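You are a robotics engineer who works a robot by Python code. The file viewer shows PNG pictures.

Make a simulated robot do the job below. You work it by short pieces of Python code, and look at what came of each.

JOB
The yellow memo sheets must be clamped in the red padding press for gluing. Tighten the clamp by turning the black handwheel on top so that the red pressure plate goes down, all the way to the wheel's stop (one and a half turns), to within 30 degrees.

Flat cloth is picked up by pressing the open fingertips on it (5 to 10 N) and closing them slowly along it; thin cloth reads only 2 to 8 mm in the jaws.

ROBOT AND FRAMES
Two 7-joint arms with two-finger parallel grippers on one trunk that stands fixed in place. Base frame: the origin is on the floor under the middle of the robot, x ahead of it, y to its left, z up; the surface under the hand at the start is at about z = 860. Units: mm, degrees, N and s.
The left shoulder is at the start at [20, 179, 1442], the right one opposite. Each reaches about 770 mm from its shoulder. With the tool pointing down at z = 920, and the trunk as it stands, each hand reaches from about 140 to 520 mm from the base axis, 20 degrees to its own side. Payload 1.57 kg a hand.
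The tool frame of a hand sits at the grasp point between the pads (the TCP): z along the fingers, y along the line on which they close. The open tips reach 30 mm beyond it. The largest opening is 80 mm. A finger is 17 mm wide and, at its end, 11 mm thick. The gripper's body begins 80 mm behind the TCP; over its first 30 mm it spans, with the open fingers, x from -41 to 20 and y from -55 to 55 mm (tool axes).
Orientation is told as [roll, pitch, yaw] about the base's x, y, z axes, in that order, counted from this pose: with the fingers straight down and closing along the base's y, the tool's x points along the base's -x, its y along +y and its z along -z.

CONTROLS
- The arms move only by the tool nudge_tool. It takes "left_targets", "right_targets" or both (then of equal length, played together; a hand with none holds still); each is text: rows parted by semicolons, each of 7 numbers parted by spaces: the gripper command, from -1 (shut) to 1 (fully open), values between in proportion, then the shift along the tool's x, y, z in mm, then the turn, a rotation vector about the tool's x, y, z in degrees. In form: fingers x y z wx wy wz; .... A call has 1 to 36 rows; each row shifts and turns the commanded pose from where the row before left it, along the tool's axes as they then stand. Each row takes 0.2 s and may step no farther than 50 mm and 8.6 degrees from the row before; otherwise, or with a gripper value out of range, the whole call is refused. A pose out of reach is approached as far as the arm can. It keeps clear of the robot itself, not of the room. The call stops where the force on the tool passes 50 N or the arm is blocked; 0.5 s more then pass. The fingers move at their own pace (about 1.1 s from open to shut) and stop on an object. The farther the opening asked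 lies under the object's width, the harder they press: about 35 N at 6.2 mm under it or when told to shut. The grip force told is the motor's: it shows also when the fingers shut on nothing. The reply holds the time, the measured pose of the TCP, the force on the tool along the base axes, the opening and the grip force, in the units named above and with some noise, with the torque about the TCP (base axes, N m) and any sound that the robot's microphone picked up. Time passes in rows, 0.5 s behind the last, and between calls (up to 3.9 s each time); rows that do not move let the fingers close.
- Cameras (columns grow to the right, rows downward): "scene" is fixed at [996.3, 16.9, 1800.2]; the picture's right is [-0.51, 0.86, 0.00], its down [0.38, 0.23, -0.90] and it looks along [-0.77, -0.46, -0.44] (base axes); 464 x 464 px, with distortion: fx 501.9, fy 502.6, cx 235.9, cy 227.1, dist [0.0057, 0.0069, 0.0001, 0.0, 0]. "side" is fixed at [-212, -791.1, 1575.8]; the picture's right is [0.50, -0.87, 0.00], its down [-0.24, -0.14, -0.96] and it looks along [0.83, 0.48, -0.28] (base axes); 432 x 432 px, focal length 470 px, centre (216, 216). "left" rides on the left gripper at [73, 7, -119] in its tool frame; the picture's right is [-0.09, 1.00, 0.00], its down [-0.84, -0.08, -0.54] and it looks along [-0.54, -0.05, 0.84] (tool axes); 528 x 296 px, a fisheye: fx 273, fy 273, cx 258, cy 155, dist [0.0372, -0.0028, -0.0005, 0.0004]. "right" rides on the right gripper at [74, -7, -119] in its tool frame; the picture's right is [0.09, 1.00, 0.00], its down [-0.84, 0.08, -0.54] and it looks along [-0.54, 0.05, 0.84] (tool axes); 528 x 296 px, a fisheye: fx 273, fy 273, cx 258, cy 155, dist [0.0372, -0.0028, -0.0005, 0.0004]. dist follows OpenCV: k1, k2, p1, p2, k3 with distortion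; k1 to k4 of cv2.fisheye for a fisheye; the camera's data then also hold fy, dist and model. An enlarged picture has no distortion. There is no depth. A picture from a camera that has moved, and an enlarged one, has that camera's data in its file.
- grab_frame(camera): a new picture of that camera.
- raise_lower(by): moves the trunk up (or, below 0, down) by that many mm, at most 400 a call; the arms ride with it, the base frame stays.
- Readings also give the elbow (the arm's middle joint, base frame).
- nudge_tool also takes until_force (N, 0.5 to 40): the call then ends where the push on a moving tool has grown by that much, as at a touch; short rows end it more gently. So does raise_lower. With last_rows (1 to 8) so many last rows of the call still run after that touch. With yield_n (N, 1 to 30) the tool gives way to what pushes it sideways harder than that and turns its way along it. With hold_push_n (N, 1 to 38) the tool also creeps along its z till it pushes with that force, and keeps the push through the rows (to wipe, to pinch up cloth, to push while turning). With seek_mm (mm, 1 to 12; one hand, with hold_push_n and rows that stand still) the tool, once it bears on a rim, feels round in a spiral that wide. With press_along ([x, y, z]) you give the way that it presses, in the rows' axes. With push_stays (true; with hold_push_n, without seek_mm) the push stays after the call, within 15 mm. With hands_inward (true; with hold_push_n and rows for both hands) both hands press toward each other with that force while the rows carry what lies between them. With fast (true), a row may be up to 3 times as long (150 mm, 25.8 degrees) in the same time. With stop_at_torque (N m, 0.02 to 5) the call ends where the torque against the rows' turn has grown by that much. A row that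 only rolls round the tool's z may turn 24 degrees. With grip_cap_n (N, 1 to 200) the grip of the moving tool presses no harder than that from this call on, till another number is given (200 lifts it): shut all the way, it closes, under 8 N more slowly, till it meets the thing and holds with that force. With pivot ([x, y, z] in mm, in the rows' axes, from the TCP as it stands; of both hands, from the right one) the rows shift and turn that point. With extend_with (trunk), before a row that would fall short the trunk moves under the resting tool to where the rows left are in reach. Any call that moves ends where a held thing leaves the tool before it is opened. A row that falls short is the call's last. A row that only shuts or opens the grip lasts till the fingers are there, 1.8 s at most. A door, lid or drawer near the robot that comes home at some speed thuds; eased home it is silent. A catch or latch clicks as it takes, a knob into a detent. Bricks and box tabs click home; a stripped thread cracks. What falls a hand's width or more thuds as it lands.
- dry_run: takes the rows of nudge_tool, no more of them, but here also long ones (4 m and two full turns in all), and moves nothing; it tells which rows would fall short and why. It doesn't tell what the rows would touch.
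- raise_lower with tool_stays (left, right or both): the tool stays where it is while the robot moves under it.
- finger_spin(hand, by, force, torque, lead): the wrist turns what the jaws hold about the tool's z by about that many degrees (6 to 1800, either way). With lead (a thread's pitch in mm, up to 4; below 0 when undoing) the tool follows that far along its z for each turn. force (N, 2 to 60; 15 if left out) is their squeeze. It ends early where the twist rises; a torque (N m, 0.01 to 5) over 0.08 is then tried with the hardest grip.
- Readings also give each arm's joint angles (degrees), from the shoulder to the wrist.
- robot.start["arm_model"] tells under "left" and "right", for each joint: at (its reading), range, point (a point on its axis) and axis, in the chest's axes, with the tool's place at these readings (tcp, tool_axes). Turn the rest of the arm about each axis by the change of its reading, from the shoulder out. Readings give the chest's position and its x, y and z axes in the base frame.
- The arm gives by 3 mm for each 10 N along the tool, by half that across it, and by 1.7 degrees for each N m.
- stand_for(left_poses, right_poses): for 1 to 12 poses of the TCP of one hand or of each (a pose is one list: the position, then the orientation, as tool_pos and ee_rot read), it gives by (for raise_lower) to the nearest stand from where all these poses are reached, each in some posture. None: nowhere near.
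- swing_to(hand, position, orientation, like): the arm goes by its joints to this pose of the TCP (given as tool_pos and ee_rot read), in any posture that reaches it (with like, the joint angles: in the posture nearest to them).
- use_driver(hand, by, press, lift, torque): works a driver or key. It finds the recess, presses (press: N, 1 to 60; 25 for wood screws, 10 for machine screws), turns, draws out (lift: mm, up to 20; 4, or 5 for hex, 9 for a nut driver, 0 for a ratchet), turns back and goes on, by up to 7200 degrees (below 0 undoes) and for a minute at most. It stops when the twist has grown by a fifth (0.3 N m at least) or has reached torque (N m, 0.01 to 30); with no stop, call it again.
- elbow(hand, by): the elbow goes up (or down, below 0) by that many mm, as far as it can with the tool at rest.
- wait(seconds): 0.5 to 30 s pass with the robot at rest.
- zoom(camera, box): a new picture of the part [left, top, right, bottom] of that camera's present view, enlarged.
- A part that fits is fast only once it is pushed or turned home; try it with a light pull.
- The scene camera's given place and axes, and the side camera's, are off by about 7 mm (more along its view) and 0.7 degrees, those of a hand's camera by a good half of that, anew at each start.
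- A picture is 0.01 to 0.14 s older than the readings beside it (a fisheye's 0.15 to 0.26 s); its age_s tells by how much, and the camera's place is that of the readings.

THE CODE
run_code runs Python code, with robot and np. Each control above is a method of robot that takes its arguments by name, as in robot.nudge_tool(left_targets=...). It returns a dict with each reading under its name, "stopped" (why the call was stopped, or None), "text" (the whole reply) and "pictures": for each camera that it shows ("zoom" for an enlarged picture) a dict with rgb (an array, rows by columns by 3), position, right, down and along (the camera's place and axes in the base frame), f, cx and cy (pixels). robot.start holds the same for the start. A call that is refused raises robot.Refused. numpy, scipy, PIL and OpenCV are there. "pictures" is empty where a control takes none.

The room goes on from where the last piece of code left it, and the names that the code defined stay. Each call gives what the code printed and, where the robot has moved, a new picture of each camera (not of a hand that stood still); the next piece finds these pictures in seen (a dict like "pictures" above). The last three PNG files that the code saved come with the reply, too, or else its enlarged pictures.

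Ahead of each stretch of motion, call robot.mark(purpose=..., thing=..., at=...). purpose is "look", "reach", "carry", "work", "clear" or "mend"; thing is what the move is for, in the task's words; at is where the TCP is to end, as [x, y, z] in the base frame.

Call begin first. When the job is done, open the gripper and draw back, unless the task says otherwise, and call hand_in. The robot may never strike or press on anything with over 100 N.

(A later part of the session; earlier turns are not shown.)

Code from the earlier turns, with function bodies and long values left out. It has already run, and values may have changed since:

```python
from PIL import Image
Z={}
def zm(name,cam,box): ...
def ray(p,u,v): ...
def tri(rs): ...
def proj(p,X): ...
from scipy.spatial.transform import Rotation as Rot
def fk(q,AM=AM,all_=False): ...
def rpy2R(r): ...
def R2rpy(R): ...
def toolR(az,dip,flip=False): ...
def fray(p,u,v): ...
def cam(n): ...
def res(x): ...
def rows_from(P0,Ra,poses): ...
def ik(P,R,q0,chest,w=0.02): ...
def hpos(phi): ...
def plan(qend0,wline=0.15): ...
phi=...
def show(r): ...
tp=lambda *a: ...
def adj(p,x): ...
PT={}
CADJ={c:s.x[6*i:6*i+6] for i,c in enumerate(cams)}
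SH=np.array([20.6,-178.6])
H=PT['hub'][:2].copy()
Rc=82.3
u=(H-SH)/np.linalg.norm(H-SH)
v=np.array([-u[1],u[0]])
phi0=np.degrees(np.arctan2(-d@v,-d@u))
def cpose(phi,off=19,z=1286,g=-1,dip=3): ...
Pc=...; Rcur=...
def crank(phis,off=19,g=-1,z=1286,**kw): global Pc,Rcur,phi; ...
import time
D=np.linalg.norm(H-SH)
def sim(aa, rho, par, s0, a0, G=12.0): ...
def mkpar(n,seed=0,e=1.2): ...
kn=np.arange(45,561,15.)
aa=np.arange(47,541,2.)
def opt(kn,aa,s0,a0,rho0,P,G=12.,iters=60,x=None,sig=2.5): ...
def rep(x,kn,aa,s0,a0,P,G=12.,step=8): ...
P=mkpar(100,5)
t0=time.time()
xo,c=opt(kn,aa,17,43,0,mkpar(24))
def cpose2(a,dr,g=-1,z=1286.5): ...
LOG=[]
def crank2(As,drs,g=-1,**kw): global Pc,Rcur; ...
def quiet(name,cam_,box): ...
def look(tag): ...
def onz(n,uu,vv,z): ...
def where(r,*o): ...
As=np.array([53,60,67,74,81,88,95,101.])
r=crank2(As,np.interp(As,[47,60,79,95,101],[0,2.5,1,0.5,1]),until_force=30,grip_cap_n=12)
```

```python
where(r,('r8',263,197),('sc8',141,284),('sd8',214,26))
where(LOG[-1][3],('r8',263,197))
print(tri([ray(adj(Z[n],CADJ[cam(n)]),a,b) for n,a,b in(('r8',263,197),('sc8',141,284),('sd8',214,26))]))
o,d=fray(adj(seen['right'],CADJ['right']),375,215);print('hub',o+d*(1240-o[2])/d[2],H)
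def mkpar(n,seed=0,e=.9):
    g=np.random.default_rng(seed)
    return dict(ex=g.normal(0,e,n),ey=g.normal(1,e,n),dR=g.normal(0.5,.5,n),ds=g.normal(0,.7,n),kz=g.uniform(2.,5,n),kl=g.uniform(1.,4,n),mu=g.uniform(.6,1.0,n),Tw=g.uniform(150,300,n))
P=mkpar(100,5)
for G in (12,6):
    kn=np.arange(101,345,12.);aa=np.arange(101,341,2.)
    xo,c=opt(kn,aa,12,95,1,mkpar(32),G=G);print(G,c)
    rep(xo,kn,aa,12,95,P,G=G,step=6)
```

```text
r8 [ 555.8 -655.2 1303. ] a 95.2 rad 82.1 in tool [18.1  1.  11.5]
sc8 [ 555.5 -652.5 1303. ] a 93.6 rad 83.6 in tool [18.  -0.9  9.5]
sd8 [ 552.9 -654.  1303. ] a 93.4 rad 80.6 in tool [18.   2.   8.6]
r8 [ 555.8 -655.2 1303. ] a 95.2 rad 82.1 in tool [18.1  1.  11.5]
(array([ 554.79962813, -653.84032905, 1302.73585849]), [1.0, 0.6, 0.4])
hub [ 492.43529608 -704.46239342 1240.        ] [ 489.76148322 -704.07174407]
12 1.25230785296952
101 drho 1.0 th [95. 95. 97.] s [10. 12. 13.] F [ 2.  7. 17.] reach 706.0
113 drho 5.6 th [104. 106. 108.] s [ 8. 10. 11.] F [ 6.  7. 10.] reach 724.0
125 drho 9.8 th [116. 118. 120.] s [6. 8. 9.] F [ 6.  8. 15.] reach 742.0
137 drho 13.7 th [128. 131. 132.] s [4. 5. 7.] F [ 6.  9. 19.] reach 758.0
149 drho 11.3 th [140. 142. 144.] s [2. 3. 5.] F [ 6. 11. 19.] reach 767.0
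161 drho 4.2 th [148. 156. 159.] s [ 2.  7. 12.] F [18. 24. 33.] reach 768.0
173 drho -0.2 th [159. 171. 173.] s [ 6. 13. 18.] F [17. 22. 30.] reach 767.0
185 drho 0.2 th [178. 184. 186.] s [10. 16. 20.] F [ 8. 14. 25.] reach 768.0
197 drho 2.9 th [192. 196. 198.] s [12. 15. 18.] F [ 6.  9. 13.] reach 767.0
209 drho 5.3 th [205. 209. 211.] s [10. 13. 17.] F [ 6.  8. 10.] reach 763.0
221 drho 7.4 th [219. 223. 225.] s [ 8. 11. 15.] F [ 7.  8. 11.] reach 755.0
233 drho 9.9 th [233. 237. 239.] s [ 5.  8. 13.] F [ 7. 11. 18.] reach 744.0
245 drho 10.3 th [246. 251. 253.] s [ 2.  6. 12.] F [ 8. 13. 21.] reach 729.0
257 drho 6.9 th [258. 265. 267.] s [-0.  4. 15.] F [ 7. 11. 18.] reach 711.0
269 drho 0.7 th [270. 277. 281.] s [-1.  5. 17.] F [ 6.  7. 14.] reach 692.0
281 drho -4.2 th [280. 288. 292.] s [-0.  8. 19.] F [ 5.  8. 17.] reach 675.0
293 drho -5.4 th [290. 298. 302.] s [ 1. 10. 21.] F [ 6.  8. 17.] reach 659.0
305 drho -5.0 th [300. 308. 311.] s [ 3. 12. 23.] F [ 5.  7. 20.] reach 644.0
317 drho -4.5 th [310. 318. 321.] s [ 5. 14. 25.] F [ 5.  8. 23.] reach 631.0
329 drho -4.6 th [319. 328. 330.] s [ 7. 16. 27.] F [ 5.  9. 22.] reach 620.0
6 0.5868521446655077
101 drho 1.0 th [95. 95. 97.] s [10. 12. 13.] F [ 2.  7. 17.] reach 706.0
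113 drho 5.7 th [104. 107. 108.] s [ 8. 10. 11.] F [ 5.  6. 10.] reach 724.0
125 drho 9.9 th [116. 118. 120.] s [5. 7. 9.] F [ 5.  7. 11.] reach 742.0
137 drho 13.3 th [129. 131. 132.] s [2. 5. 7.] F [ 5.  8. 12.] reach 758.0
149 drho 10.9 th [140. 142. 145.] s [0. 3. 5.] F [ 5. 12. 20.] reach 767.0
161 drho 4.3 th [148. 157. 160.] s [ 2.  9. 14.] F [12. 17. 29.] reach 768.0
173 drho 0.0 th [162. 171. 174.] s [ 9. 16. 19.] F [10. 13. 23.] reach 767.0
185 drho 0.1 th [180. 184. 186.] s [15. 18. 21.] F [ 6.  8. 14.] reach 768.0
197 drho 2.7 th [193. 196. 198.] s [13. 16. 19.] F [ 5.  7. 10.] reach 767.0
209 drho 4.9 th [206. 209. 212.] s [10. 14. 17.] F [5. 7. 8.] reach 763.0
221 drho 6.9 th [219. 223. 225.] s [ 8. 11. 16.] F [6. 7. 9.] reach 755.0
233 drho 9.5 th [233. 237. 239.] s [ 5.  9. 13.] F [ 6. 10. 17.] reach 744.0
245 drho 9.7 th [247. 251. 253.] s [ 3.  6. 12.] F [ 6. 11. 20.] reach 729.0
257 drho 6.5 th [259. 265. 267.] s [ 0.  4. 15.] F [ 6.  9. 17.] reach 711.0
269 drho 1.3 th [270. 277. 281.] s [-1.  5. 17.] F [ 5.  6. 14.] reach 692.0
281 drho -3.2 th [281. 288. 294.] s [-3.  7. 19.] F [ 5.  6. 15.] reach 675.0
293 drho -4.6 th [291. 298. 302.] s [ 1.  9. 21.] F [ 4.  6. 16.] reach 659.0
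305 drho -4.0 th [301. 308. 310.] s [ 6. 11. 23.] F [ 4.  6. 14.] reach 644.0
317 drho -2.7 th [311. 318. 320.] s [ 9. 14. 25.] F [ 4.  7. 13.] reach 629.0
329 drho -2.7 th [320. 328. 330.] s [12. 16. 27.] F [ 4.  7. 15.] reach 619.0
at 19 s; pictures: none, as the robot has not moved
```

```python
As=np.array([107,114,121,128,135,141,147,153,159,165,171,178,185,192,199,206,213,220.])
drs=np.interp(As,[101,113,125,137,143,149,155,161,167,173,180,185,197,209,221],[1,5.7,10,13.5,14,12.5,8.5,5.5,2.8,1.2,.6,.9,3,5,7])
print([round(np.linalg.norm(cpose2(a,d)[1][:2]-SH),1) for a,d in zip(As,drs)])
t=robot.dry_run(right_targets=rows_from(Pc,Rcur,[cpose2(a,d) for a,d in zip(As,drs)]))['text'];print(t)
if t.startswith('every'):
    r=crank2(As,drs,until_force=30,grip_cap_n=7)
    look('9')
```

```text
[np.float64(715.1), np.float64(725.8), np.float64(736.3), np.float64(746.4), np.float64(755.7), np.float64(762.5), np.float64(767.1), np.float64(768.7), np.float64(769.0), np.float64(768.8), np.float64(768.6), np.float64(768.5), np.float64(768.4), np.float64(768.2), np.float64(766.9), np.float64(764.4), np.float64(760.7), np.float64(755.9)]
every row is in reach
time: 26.5
right_tool_pos: [484.4, -773.3, 1286.2]
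right_ee_rot: [-0.1, 86.7, 128.2]
right_wrist_force: [2.6, 3.5, -0.7]
right_ft_torque: [0.04, 0.08, 0.09]
right_gripper_width: 22.0
right_gripper_force: 7.6
right_joint angles: [100.4, 70.0, -119.8, 40.1, -0.2, -20.5, -69.7]
right_elbow: [141.6, -444.0, 1336.3]
right joints allow a turn about the tool's z of: [360.0, -120.0]
trunk travel left (down, up): [-380.0, 190.0]
chest position: [0.8, -1.1, 1328.5]
chest axes: [[1.0, 0.0, -0.0008], [0.0, 1.0, -0.0001], [0.0008, 0.0001, 1.0]]
pos err tool [-1.4 -5.7 -1.6] rot err [ 0.8 -0.3 -0. ] a -142.6 rad 84.4 F tool [-0.8 -4.2 -1.1]
at 26 s; pictures: scene, right, side, r9.png, sc9.png, sd9.png
```

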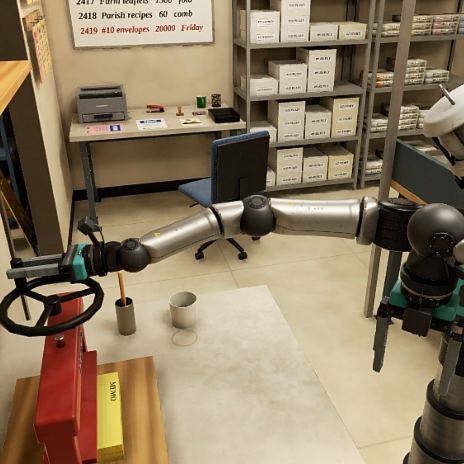

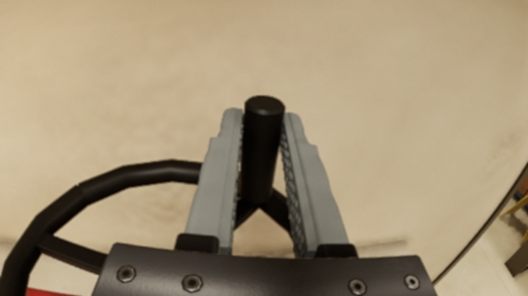

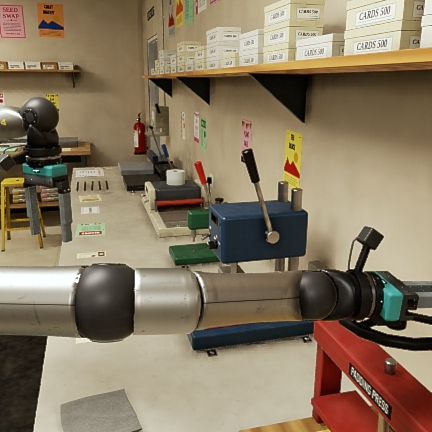

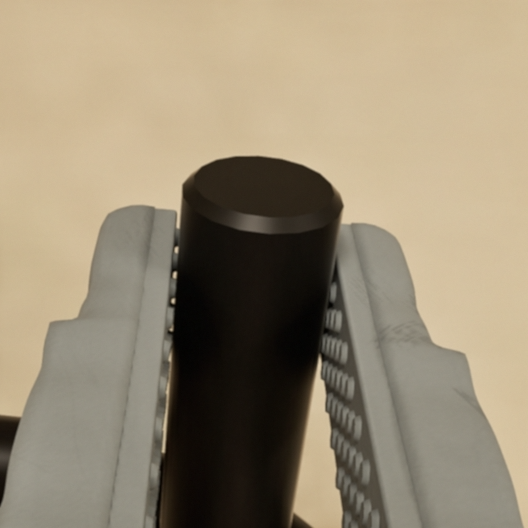

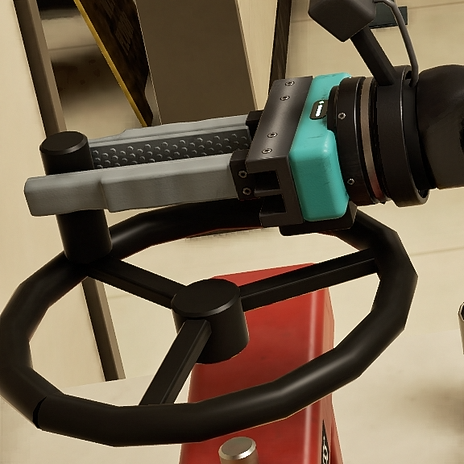

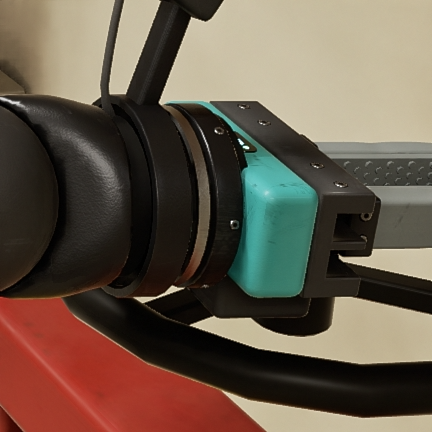

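```python
where(r,('r9',262,186),('sc9',64,141))
def mkpar(n,seed=0,e=1.0):
    g=np.random.default_rng(seed)
    return dict(ex=g.normal(0,e,n),ey=g.normal(0,e,n),dR=g.normal(0.,.5,n),ds=g.normal(0,.7,n),kz=g.uniform(1.7,4,n),kl=g.uniform(.7,2.5,n),mu=g.uniform(.6,1.0,n),Tw=g.uniform(150,300,n))
P=mkpar(100,5)
kn=np.arange(220,560,12.);aa=np.arange(220,546,2.)
xo,c=opt(kn,aa,13,219,6.8,mkpar(32),G=7,iters=100);print(c)
rep(xo,kn,aa,13,219,P,G=7,step=6)
As=np.linspace(220,460,31)[1:];drs=np.interp(As,kn,xo)
t=robot.dry_run(right_targets=rows_from(Pc,Rcur,[cpose2(a,d) for a,d in zip(As,drs)]))['text'];print(t)
o=sim(aa,np.tile(Rc+np.interp(aa,kn,xo),(100,1)),P,13,219,7)
if t.startswith('every') and o[:120,1].max()<28:
    r=crank2(As,drs,until_force=30)
    look('10')
```

```text
r9 [ 492.9 -786.5 1303. ] a 219.6 rad 82.5 in tool [17.7  1.6 14.6]
sc9 [ 492.  -785.4 1303. ] a 220.2 rad 81.3 in tool [17.6  1.5 13.2]
0.5592226864417645
220 drho 6.8 th [219. 220. 221.] s [11. 13. 15.] F [ 4.  6. 11.] reach 756.0
232 drho 8.9 th [229. 233. 236.] s [ 9. 11. 15.] F [ 5.  8. 13.] reach 745.0
244 drho 11.4 th [243. 247. 250.] s [ 6.  8. 14.] F [ 7. 11. 18.] reach 731.0
256 drho 11.5 th [256. 262. 264.] s [ 4.  6. 15.] F [ 7. 13. 21.] reach 714.0
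268 drho 6.8 th [268. 276. 278.] s [ 1.  3. 17.] F [ 6. 11. 17.] reach 694.0
280 drho 0.1 th [279. 288. 291.] s [-1.  5. 20.] F [ 5.  7. 14.] reach 676.0
292 drho -4.5 th [289. 298. 302.] s [ 1.  7. 22.] F [ 5.  6. 12.] reach 660.0
304 drho -6.5 th [298. 308. 311.] s [ 3.  9. 24.] F [ 5.  6. 12.] reach 646.0
316 drho -6.8 th [308. 318. 321.] s [ 5. 12. 25.] F [ 5.  6. 13.] reach 633.0
328 drho -6.1 th [317. 328. 331.] s [ 8. 14. 27.] F [ 5.  7. 14.] reach 622.0
340 drho -6.4 th [326. 338. 341.] s [10. 16. 28.] F [ 5.  9. 19.] reach 615.0
352 drho -7.6 th [336. 349. 352.] s [12. 15. 23.] F [ 6. 11. 23.] reach 612.0
364 drho -8.5 th [353. 360. 363.] s [10. 13. 17.] F [ 6. 10. 17.] reach 612.0
376 drho -8.5 th [368. 371. 374.] s [ 8. 11. 14.] F [ 6.  8. 13.] reach 615.0
388 drho -7.1 th [379. 382. 385.] s [ 7. 10. 14.] F [5. 7. 9.] reach 620.0
400 drho -2.0 th [391. 395. 398.] s [ 9. 13. 17.] F [6. 7. 8.] reach 626.0
412 drho 3.8 th [404. 408. 411.] s [12. 16. 20.] F [ 7. 10. 16.] reach 636.0
424 drho 4.5 th [416. 422. 425.] s [11. 18. 22.] F [ 7.  9. 15.] reach 652.0
436 drho 1.9 th [428. 433. 438.] s [ 9. 18. 25.] F [ 5.  7. 12.] reach 670.0
448 drho 1.0 th [439. 444. 450.] s [ 7. 16. 26.] F [ 5.  6. 12.] reach 687.0
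460 drho 1.7 th [449. 455. 460.] s [ 5. 14. 24.] F [ 5.  6. 14.] reach 705.0
472 drho 3.2 th [460. 466. 471.] s [ 3. 12. 20.] F [ 5.  6. 15.] reach 722.0
484 drho 6.7 th [471. 478. 481.] s [ 0.  9. 15.] F [ 5.  7. 14.] reach 739.0
496 drho 10.1 th [483. 490. 492.] s [-2.  7. 12.] F [ 5.  7. 13.] reach 755.0
508 drho 9.4 th [493. 501. 503.] s [-3.  5. 10.] F [ 5.  7. 17.] reach 765.0
520 drho 4.8 th [500. 512. 516.] s [-4.  6. 10.] F [14. 17. 34.] reach 768.0
532 drho -0.1 th [508. 528. 531.] s [-0. 13. 18.] F [12. 15. 44.] reach 767.0
544 drho -2.1 th [529. 541. 543.] s [12. 17. 21.] F [10. 13. 26.] reach 765.0
every row is in reach
at 26 s; pictures: scene, side
```

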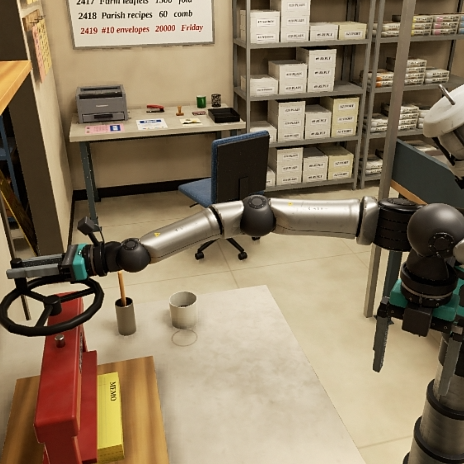

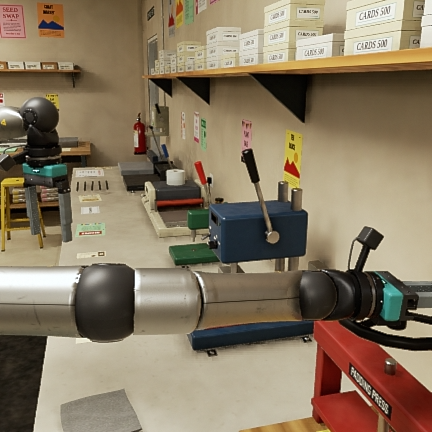

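```python
kn2=np.array([220,232,244,256,268,280,292,304,316,328,340,352,364,376,388,400,412,424,436,448,460.])
x2=np.array([6.8,10.3,12.7,12.3,7.5,0,-4.8,-7,-7.3,-6.7,-6,-5,-4,-2.7,-1,1,3.3,4,2,1,1.5])
As=np.linspace(220,300,11)[1:]
r=crank2(As,np.interp(As,kn2,x2),until_force=30)
look('10')
```

```text
time: 32.0
right_tool_pos: [403.1, -704.3, 1287.0]
right_ee_rot: [0.0, 87.0, 125.6]
right_wrist_force: [1.2, -3.9, 0.0]
right_ft_torque: [-0.01, 0.12, -0.06]
right_gripper_width: 21.7
right_gripper_force: 8.2
right_joint angles: [117.2, 96.6, -119.3, 88.5, -1.0, -47.2, -89.6]
right_elbow: [16.5, -469.3, 1307.4]
right joints allow a turn about the tool's z of: [270.0, -80.0]
trunk travel left (down, up): [-380.0, 190.0]
chest position: [-0.6, 0.1, 1326.3]
chest axes: [[1.0, 0.0, -0.0003], [0.0, 1.0, 0.0005], [0.0003, -0.0005, 1.0]]
pos err tool [-0.5  0.9 -0.5] rot err [-0.5 -0.   0. ] a -59.9 rad 77.2 F tool [0.2 1.3 3.9]
at 32 s; pictures: scene, right, side, r10.png, sc10.png, sd10.png
```

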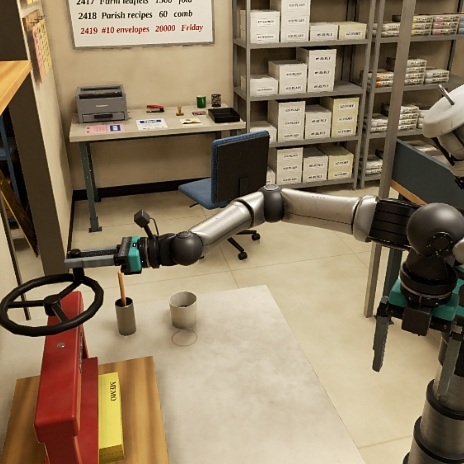

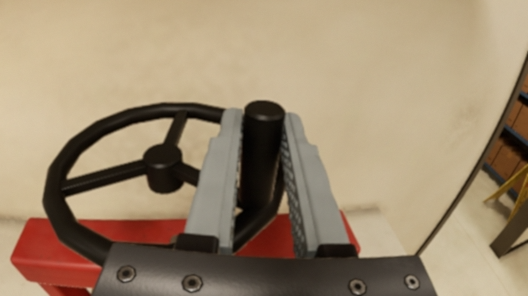

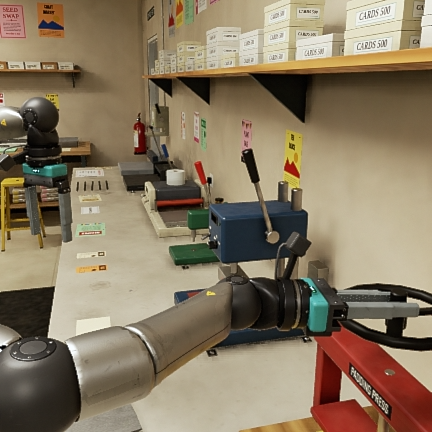

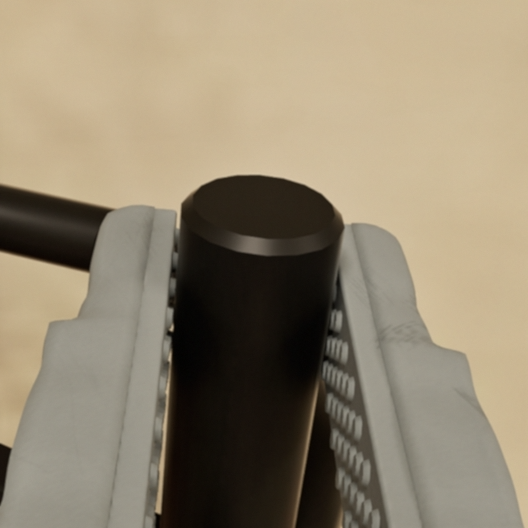

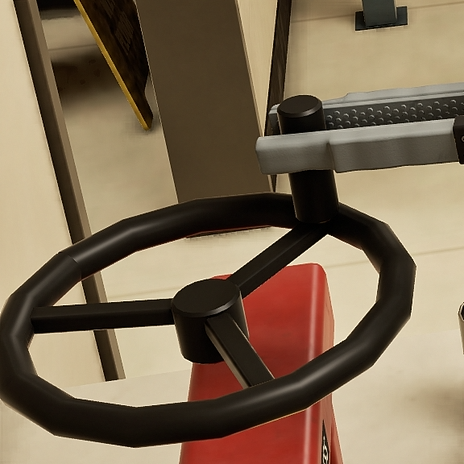

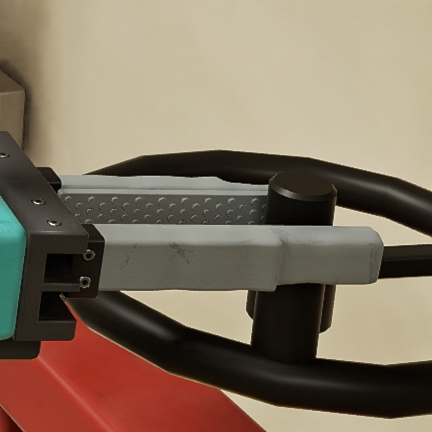

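```python
where(r,('r10',262,206),('sc10',300,104),('sd10',302,184))
kn3=np.r_[kn2,473,485,497,503,509,515,521,527,533,540,545,557];x3=np.r_[x2,4.7,8.7,12,12.7,11.8,8.5,5.5,2.8,1.2,.6,.6,1.5]
As=np.linspace(300,500,26)[1:];drs=np.interp(As,kn3,x3)
t=robot.dry_run(right_targets=rows_from(Pc,Rcur,[cpose2(a,d) for a,d in zip(As,drs)]+[cpose2(a,np.interp(a,kn3,x3)) for a in(510,520,530,540,550)]))['text'];print(t)
if t.startswith('every'):
    r=crank2(As,drs,until_force=30)
    look('11')
```

```text
r10 [ 410.5 -715.5 1303. ] a 303.6 rad 80.0 in tool [16.7  0.5 12.6]
sc10 [ 407.9 -714.1 1303. ] a 304.8 rad 82.5 in tool [16.5  1.8  9.9]
sd10 [ 409.7 -712.9 1303. ] a 305.5 rad 80.5 in tool [16.5 -0.4 10. ]
every row is in reach
time: 44.0
right_tool_pos: [567.1, -703.5, 1285.6]
right_ee_rot: [-0.2, 87.2, 135.5]
right_wrist_force: [-3.7, 4.2, -0.9]
right_ft_torque: [0.01, 0.01, -0.11]
right_gripper_width: 21.4
right_gripper_force: 7.0
right_joint angles: [97.3, 59.3, -119.4, 36.2, 0.1, -19.7, -66.8]
right_elbow: [190.0, -416.9, 1333.7]
right joints allow a turn about the tool's z of: [360.0, -120.0]
trunk travel left (down, up): [-380.0, 190.0]
chest position: [-1.6, -0.3, 1327.4]
chest axes: [[1.0, 0.0, 0.0007], [0.0, 1.0, -0.0006], [-0.0007, 0.0006, 1.0]]
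pos err tool [-2.   1.1 -2.5] rot err [-0.5  0.2  0. ] a 139.7 rad 91.8 F tool [-1.2 -0.4 -5.5]
at 44 s; pictures: scene, right, side, r11.png, sc11.png, sd11.png
```

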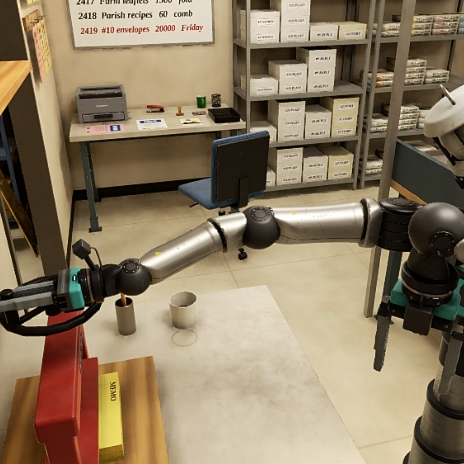

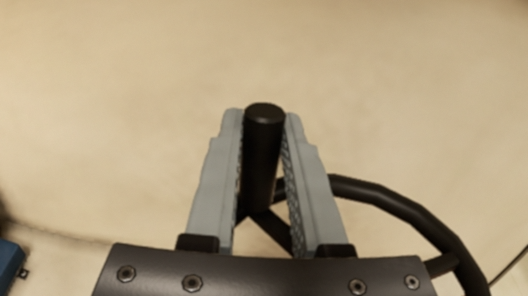

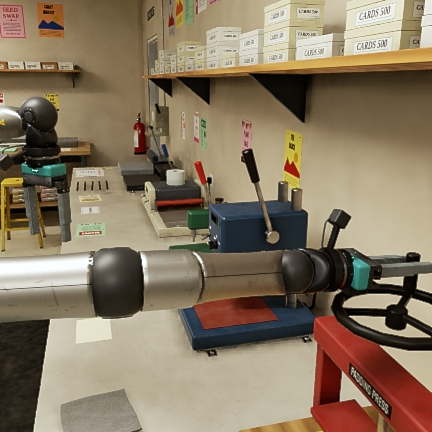

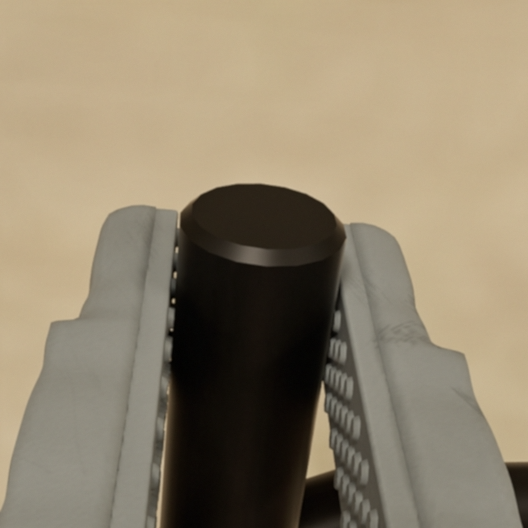

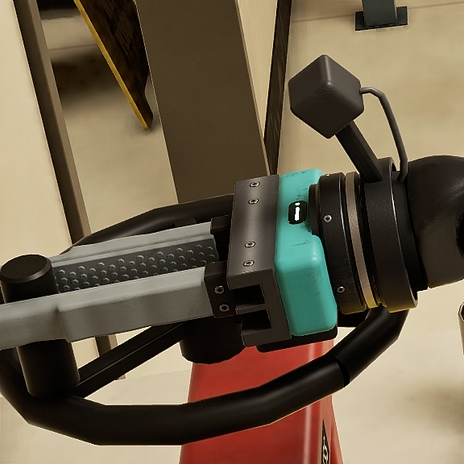

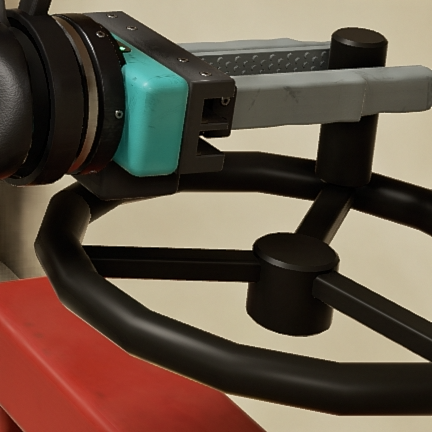

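```python
where(r,('r11',263,216),('sc11',26,267),('sd11',359,37))
As=np.array([506,512,518,524,530,535,539,542,545,548.])
r=crank2(As,np.interp(As,kn3,x3),until_force=20)
look('12')
```

```text
r11 [ 573.7 -709.6 1303. ] a 135.6 rad 84.1 in tool [17.8 -0.2  8.1]
sc11 [ 572.2 -706.7 1303. ] a 133.6 rad 82.5 in tool [17.7 -1.3  5. ]
sd11 [ 569.7 -708.7 1303. ] a 135.1 rad 80.1 in tool [17.6  1.9  4.7]
time: 47.3
right_tool_pos: [537.7, -747.4, 1284.9]
right_ee_rot: [0.1, 86.7, 132.5]
right_wrist_force: [16.1, 3.7, 1.1]
right_ft_torque: [-0.04, 0.08, 0.19]
right_gripper_width: 22.1
right_gripper_force: 7.9
right_joint angles: [94.3, 59.7, -117.8, 26.4, -0.7, -12.9, -65.2]
right_elbow: [190.4, -416.9, 1325.7]
right joints allow a turn about the tool's z of: [360.0, -130.0]
trunk travel left (down, up): [-380.0, 190.0]
chest position: [1.8, 1.1, 1326.8]
chest axes: [[1.0, 0.0001, -0.0026], [-0.0001, 1.0, -0.0008], [0.0026, 0.0008, 1.0]]
pos err tool [ -2.6 -18.2   0.8] rot err [ 1.5 -0.3 -0.1] a 175.1 rad 83.5 F tool [  1.6 -14.4   8. ]
at 47 s; pictures: scene, right, left, side, r12.png, sc12.png, sd12.png
```

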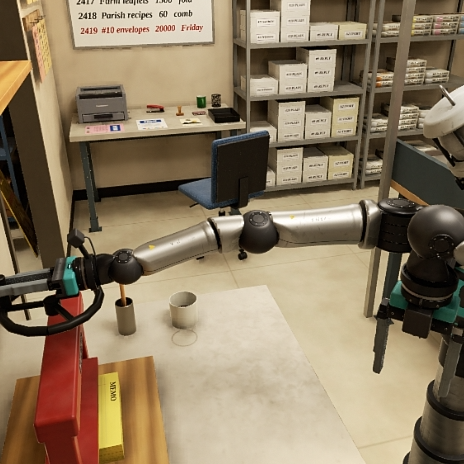

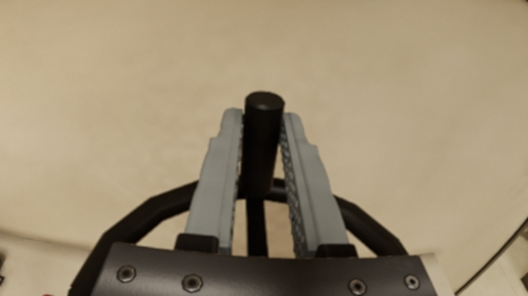

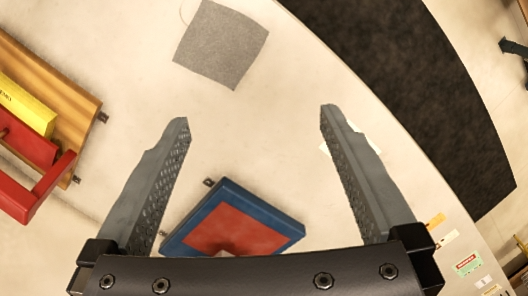

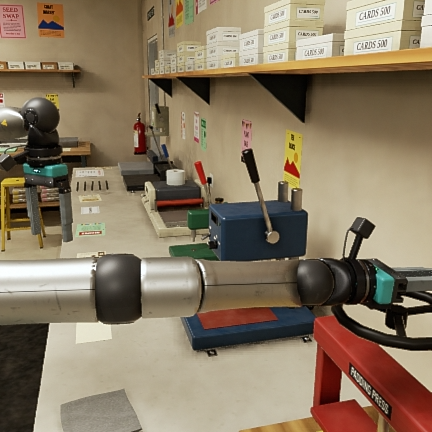

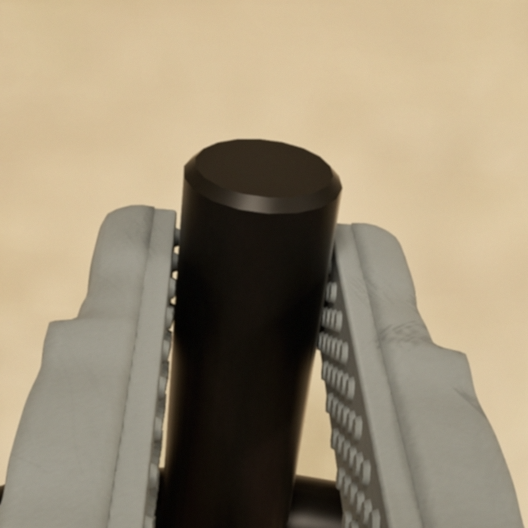

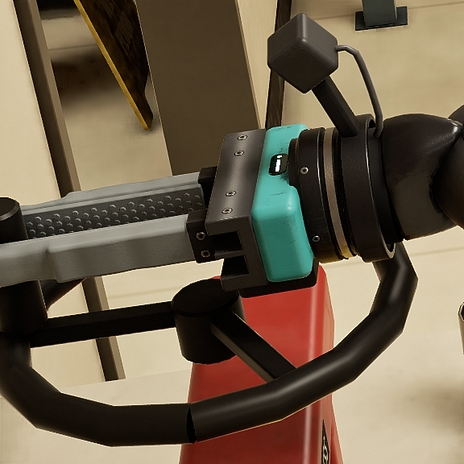

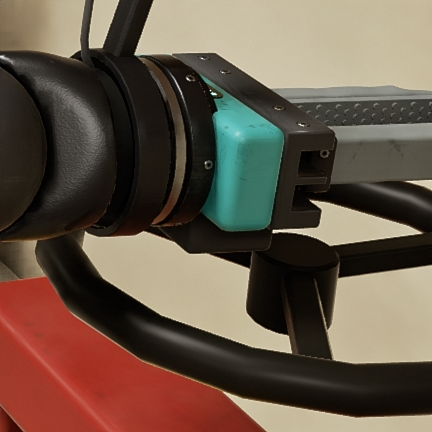

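```python
where(r,('r12',262,169))
Pa=np.array(r['right_tool_pos']);Pmid=(Pa+Pc)/2;Pmid[2]=Pc[2];u3=np.r_[u,0];up=np.array([0,0,1.])
ps=[(.6,Pc,Rcur)]+[(1,Pmid-u3*b+up*h,Rcur) for b,h in[(6,4),(22,16),(48,33),(82,48),(120,58),(158,63),(188,65),(202,65)]]
rows=rows_from(Pc,Rcur,ps)
t=robot.dry_run(right_targets=rows)['text'];print(t)
if t.startswith('every'):
    robot.mark(purpose='clear',thing='black handwheel',at=ps[-1][1].tolist())
    r=robot.nudge_tool(right_targets=rows);print(r['text']);Pc=ps[-1][1]
    zm('r13','right',[155,50,355,250]);zm('sc13','scene',[0,264,200,464]);zm('l13','left',[0,60,130,190])
```

```text
r12 [ 550.2 -762.4 1303. ] a 175.7 rad 84.0 in tool [19.2  0.9 18.4]
every row is in reach
time: 51.5
left_tool_pos: [397.3, -54.3, 1301.8]
left_ee_rot: [0.0, 0.0, 0.0]
left_wrist_force: [-0.2, -0.2, -0.9]
left_ft_torque: [-0.04, 0.04, -0.01]
left_gripper_width: 80.0
left_gripper_force: 0.0
left_joint angles: [114.3, 6.4, -87.2, 74.2, -67.9, 101.5, -109.3]
left_elbow: [288.7, 185.2, 1448.8]
right_tool_pos: [396.0, -600.8, 1353.1]
right_ee_rot: [2.1, 86.9, 132.9]
right_wrist_force: [0.5, 0.2, 0.4]
right_ft_torque: [0.02, 0.02, -0.01]
right_gripper_width: 79.7
right_gripper_force: 0.0
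right_joint angles: [126.7, 102.1, -113.1, 113.0, 9.5, -63.4, -108.3]
right_elbow: [-3.1, -472.8, 1298.3]
right joints allow a turn about the tool's z of: [300.0, -70.0]
trunk travel left (down, up): [-380.0, 190.0]
chest position: [-0.0, -0.6, 1325.4]
chest axes: [[1.0, 0.0, -0.0001], [0.0, 1.0, 0.0001], [0.0001, -0.0001, 1.0]]
r13 (528, 528, 3) {'position': array([ 326. , -509. , 1431.5]), 'right': array([-0.7497, -0.6551,  0.0941]), 'down': array([-0.4429,  0.391 , -0.8068]), 'along': array([ 0.4917, -0.6465, -0.5833]), 'f': 659.2, 'cx': 272.5, 'cy': 278.1, 'age_s': 0.181}
sc13 (464, 464, 3) {'position': array([ 996.3,   16.9, 1800.2]), 'right': array([-0.5108,  0.8597,  0.    ]), 'down': array([ 0.3819,  0.2269, -0.8959]), 'along': array([-0.7702, -0.4576, -0.4443]), 'f': 1166.4, 'cx': 547.1, 'cy': -85.2, 'age_s': 0.041}
l13 (528, 528, 3) {'position': array([ 323.9,  -48.4, 1419.9]), 'right': array([ 0.0933,  0.9956, -0.0011]), 'down': array([ 0.8371, -0.0778,  0.5414]), 'along': array([ 0.539 , -0.0515, -0.8408]), 'f': 599.4, 'cx': 829.7, 'cy': 363.0, 'age_s': 0.22}
at 52 s; pictures: scene, right, side, r13.png, sc13.png, l13.png
```

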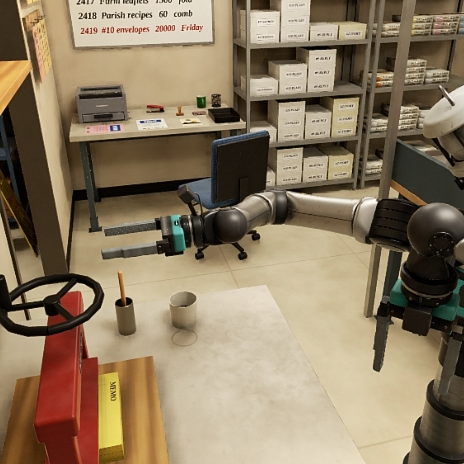

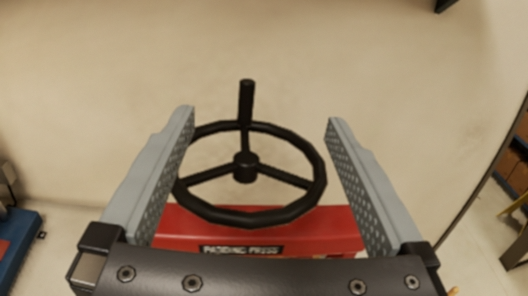

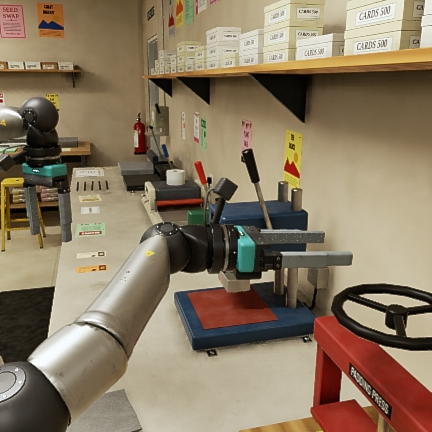

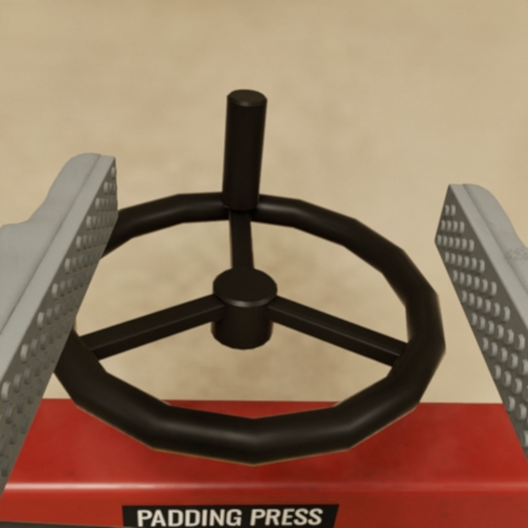

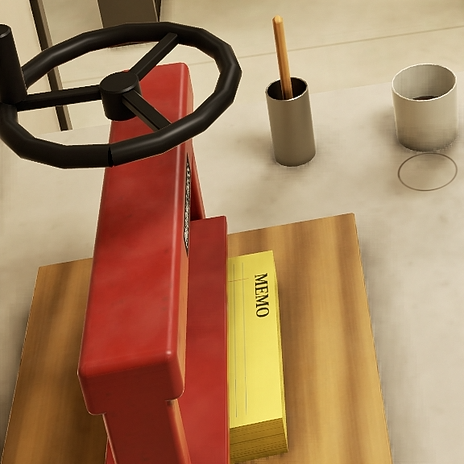

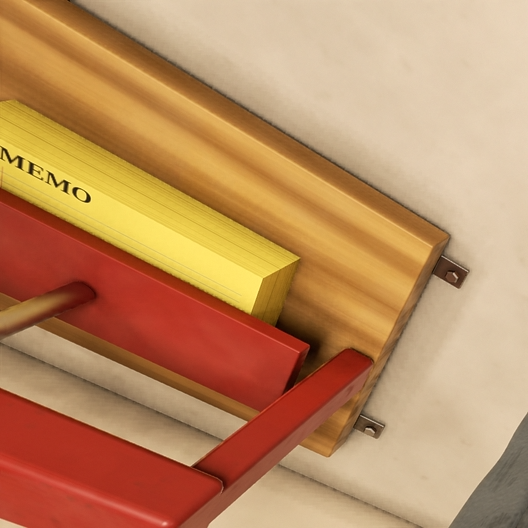

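```python
X=onz('r13',247,96,1303);h=X[:2]-H;print('turned',360+np.degrees(np.arctan2(h@v,-h@u))%360+phi0)
zm('sd13','side',[272,272,432,432])
T=lambda *o:tri([ray(adj(Z[n],CADJ[cam(n)]),a,b) for n,a,b in o])
print('plate top corner, start',T(('sd3',110,278),('l2',288,367)))
print('plate top corner, now',T(('sd13',(311-272)*2.7,(407.5-272)*2.7),('l13',309,346)))
print('sheets top',T(('sc13',285,415),('l13',263,279)),'start',PT['memoB'])
```

```text
turned 538.9877997544836
sd13 (432, 432, 3) {'position': array([-212. , -791.1, 1575.8]), 'right': array([ 0.4975, -0.8674,  0.    ]), 'down': array([-0.2386, -0.1369, -0.9614]), 'along': array([ 0.834 ,  0.4783, -0.2751]), 'f': 1267.9, 'cx': -151.2, 'cy': -151.2, 'age_s': 0.036}
plate top corner, start (array([ 566.07649549, -555.87250096, 1023.56910759]), [2.7, 2.7])
plate top corner, now (array([ 566.40475222, -556.23100825,  947.6207138 ]), [3.9, 3.9])
sheets top (array([ 496.60346281, -557.28757616,  942.989678  ]), [0.8, 0.8]) start [ 494.42809382 -558.80963229  937.42945738]
at 52 s; pictures: sd13.png
```

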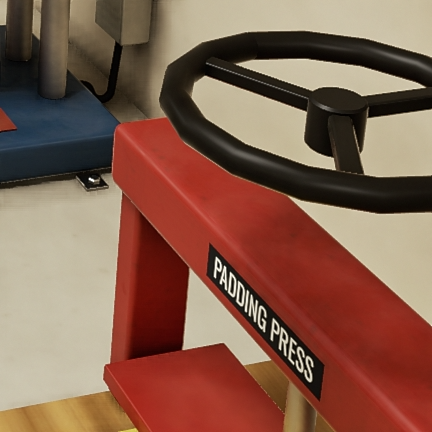

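Request:
hand_in()

```text
Handed in.
```

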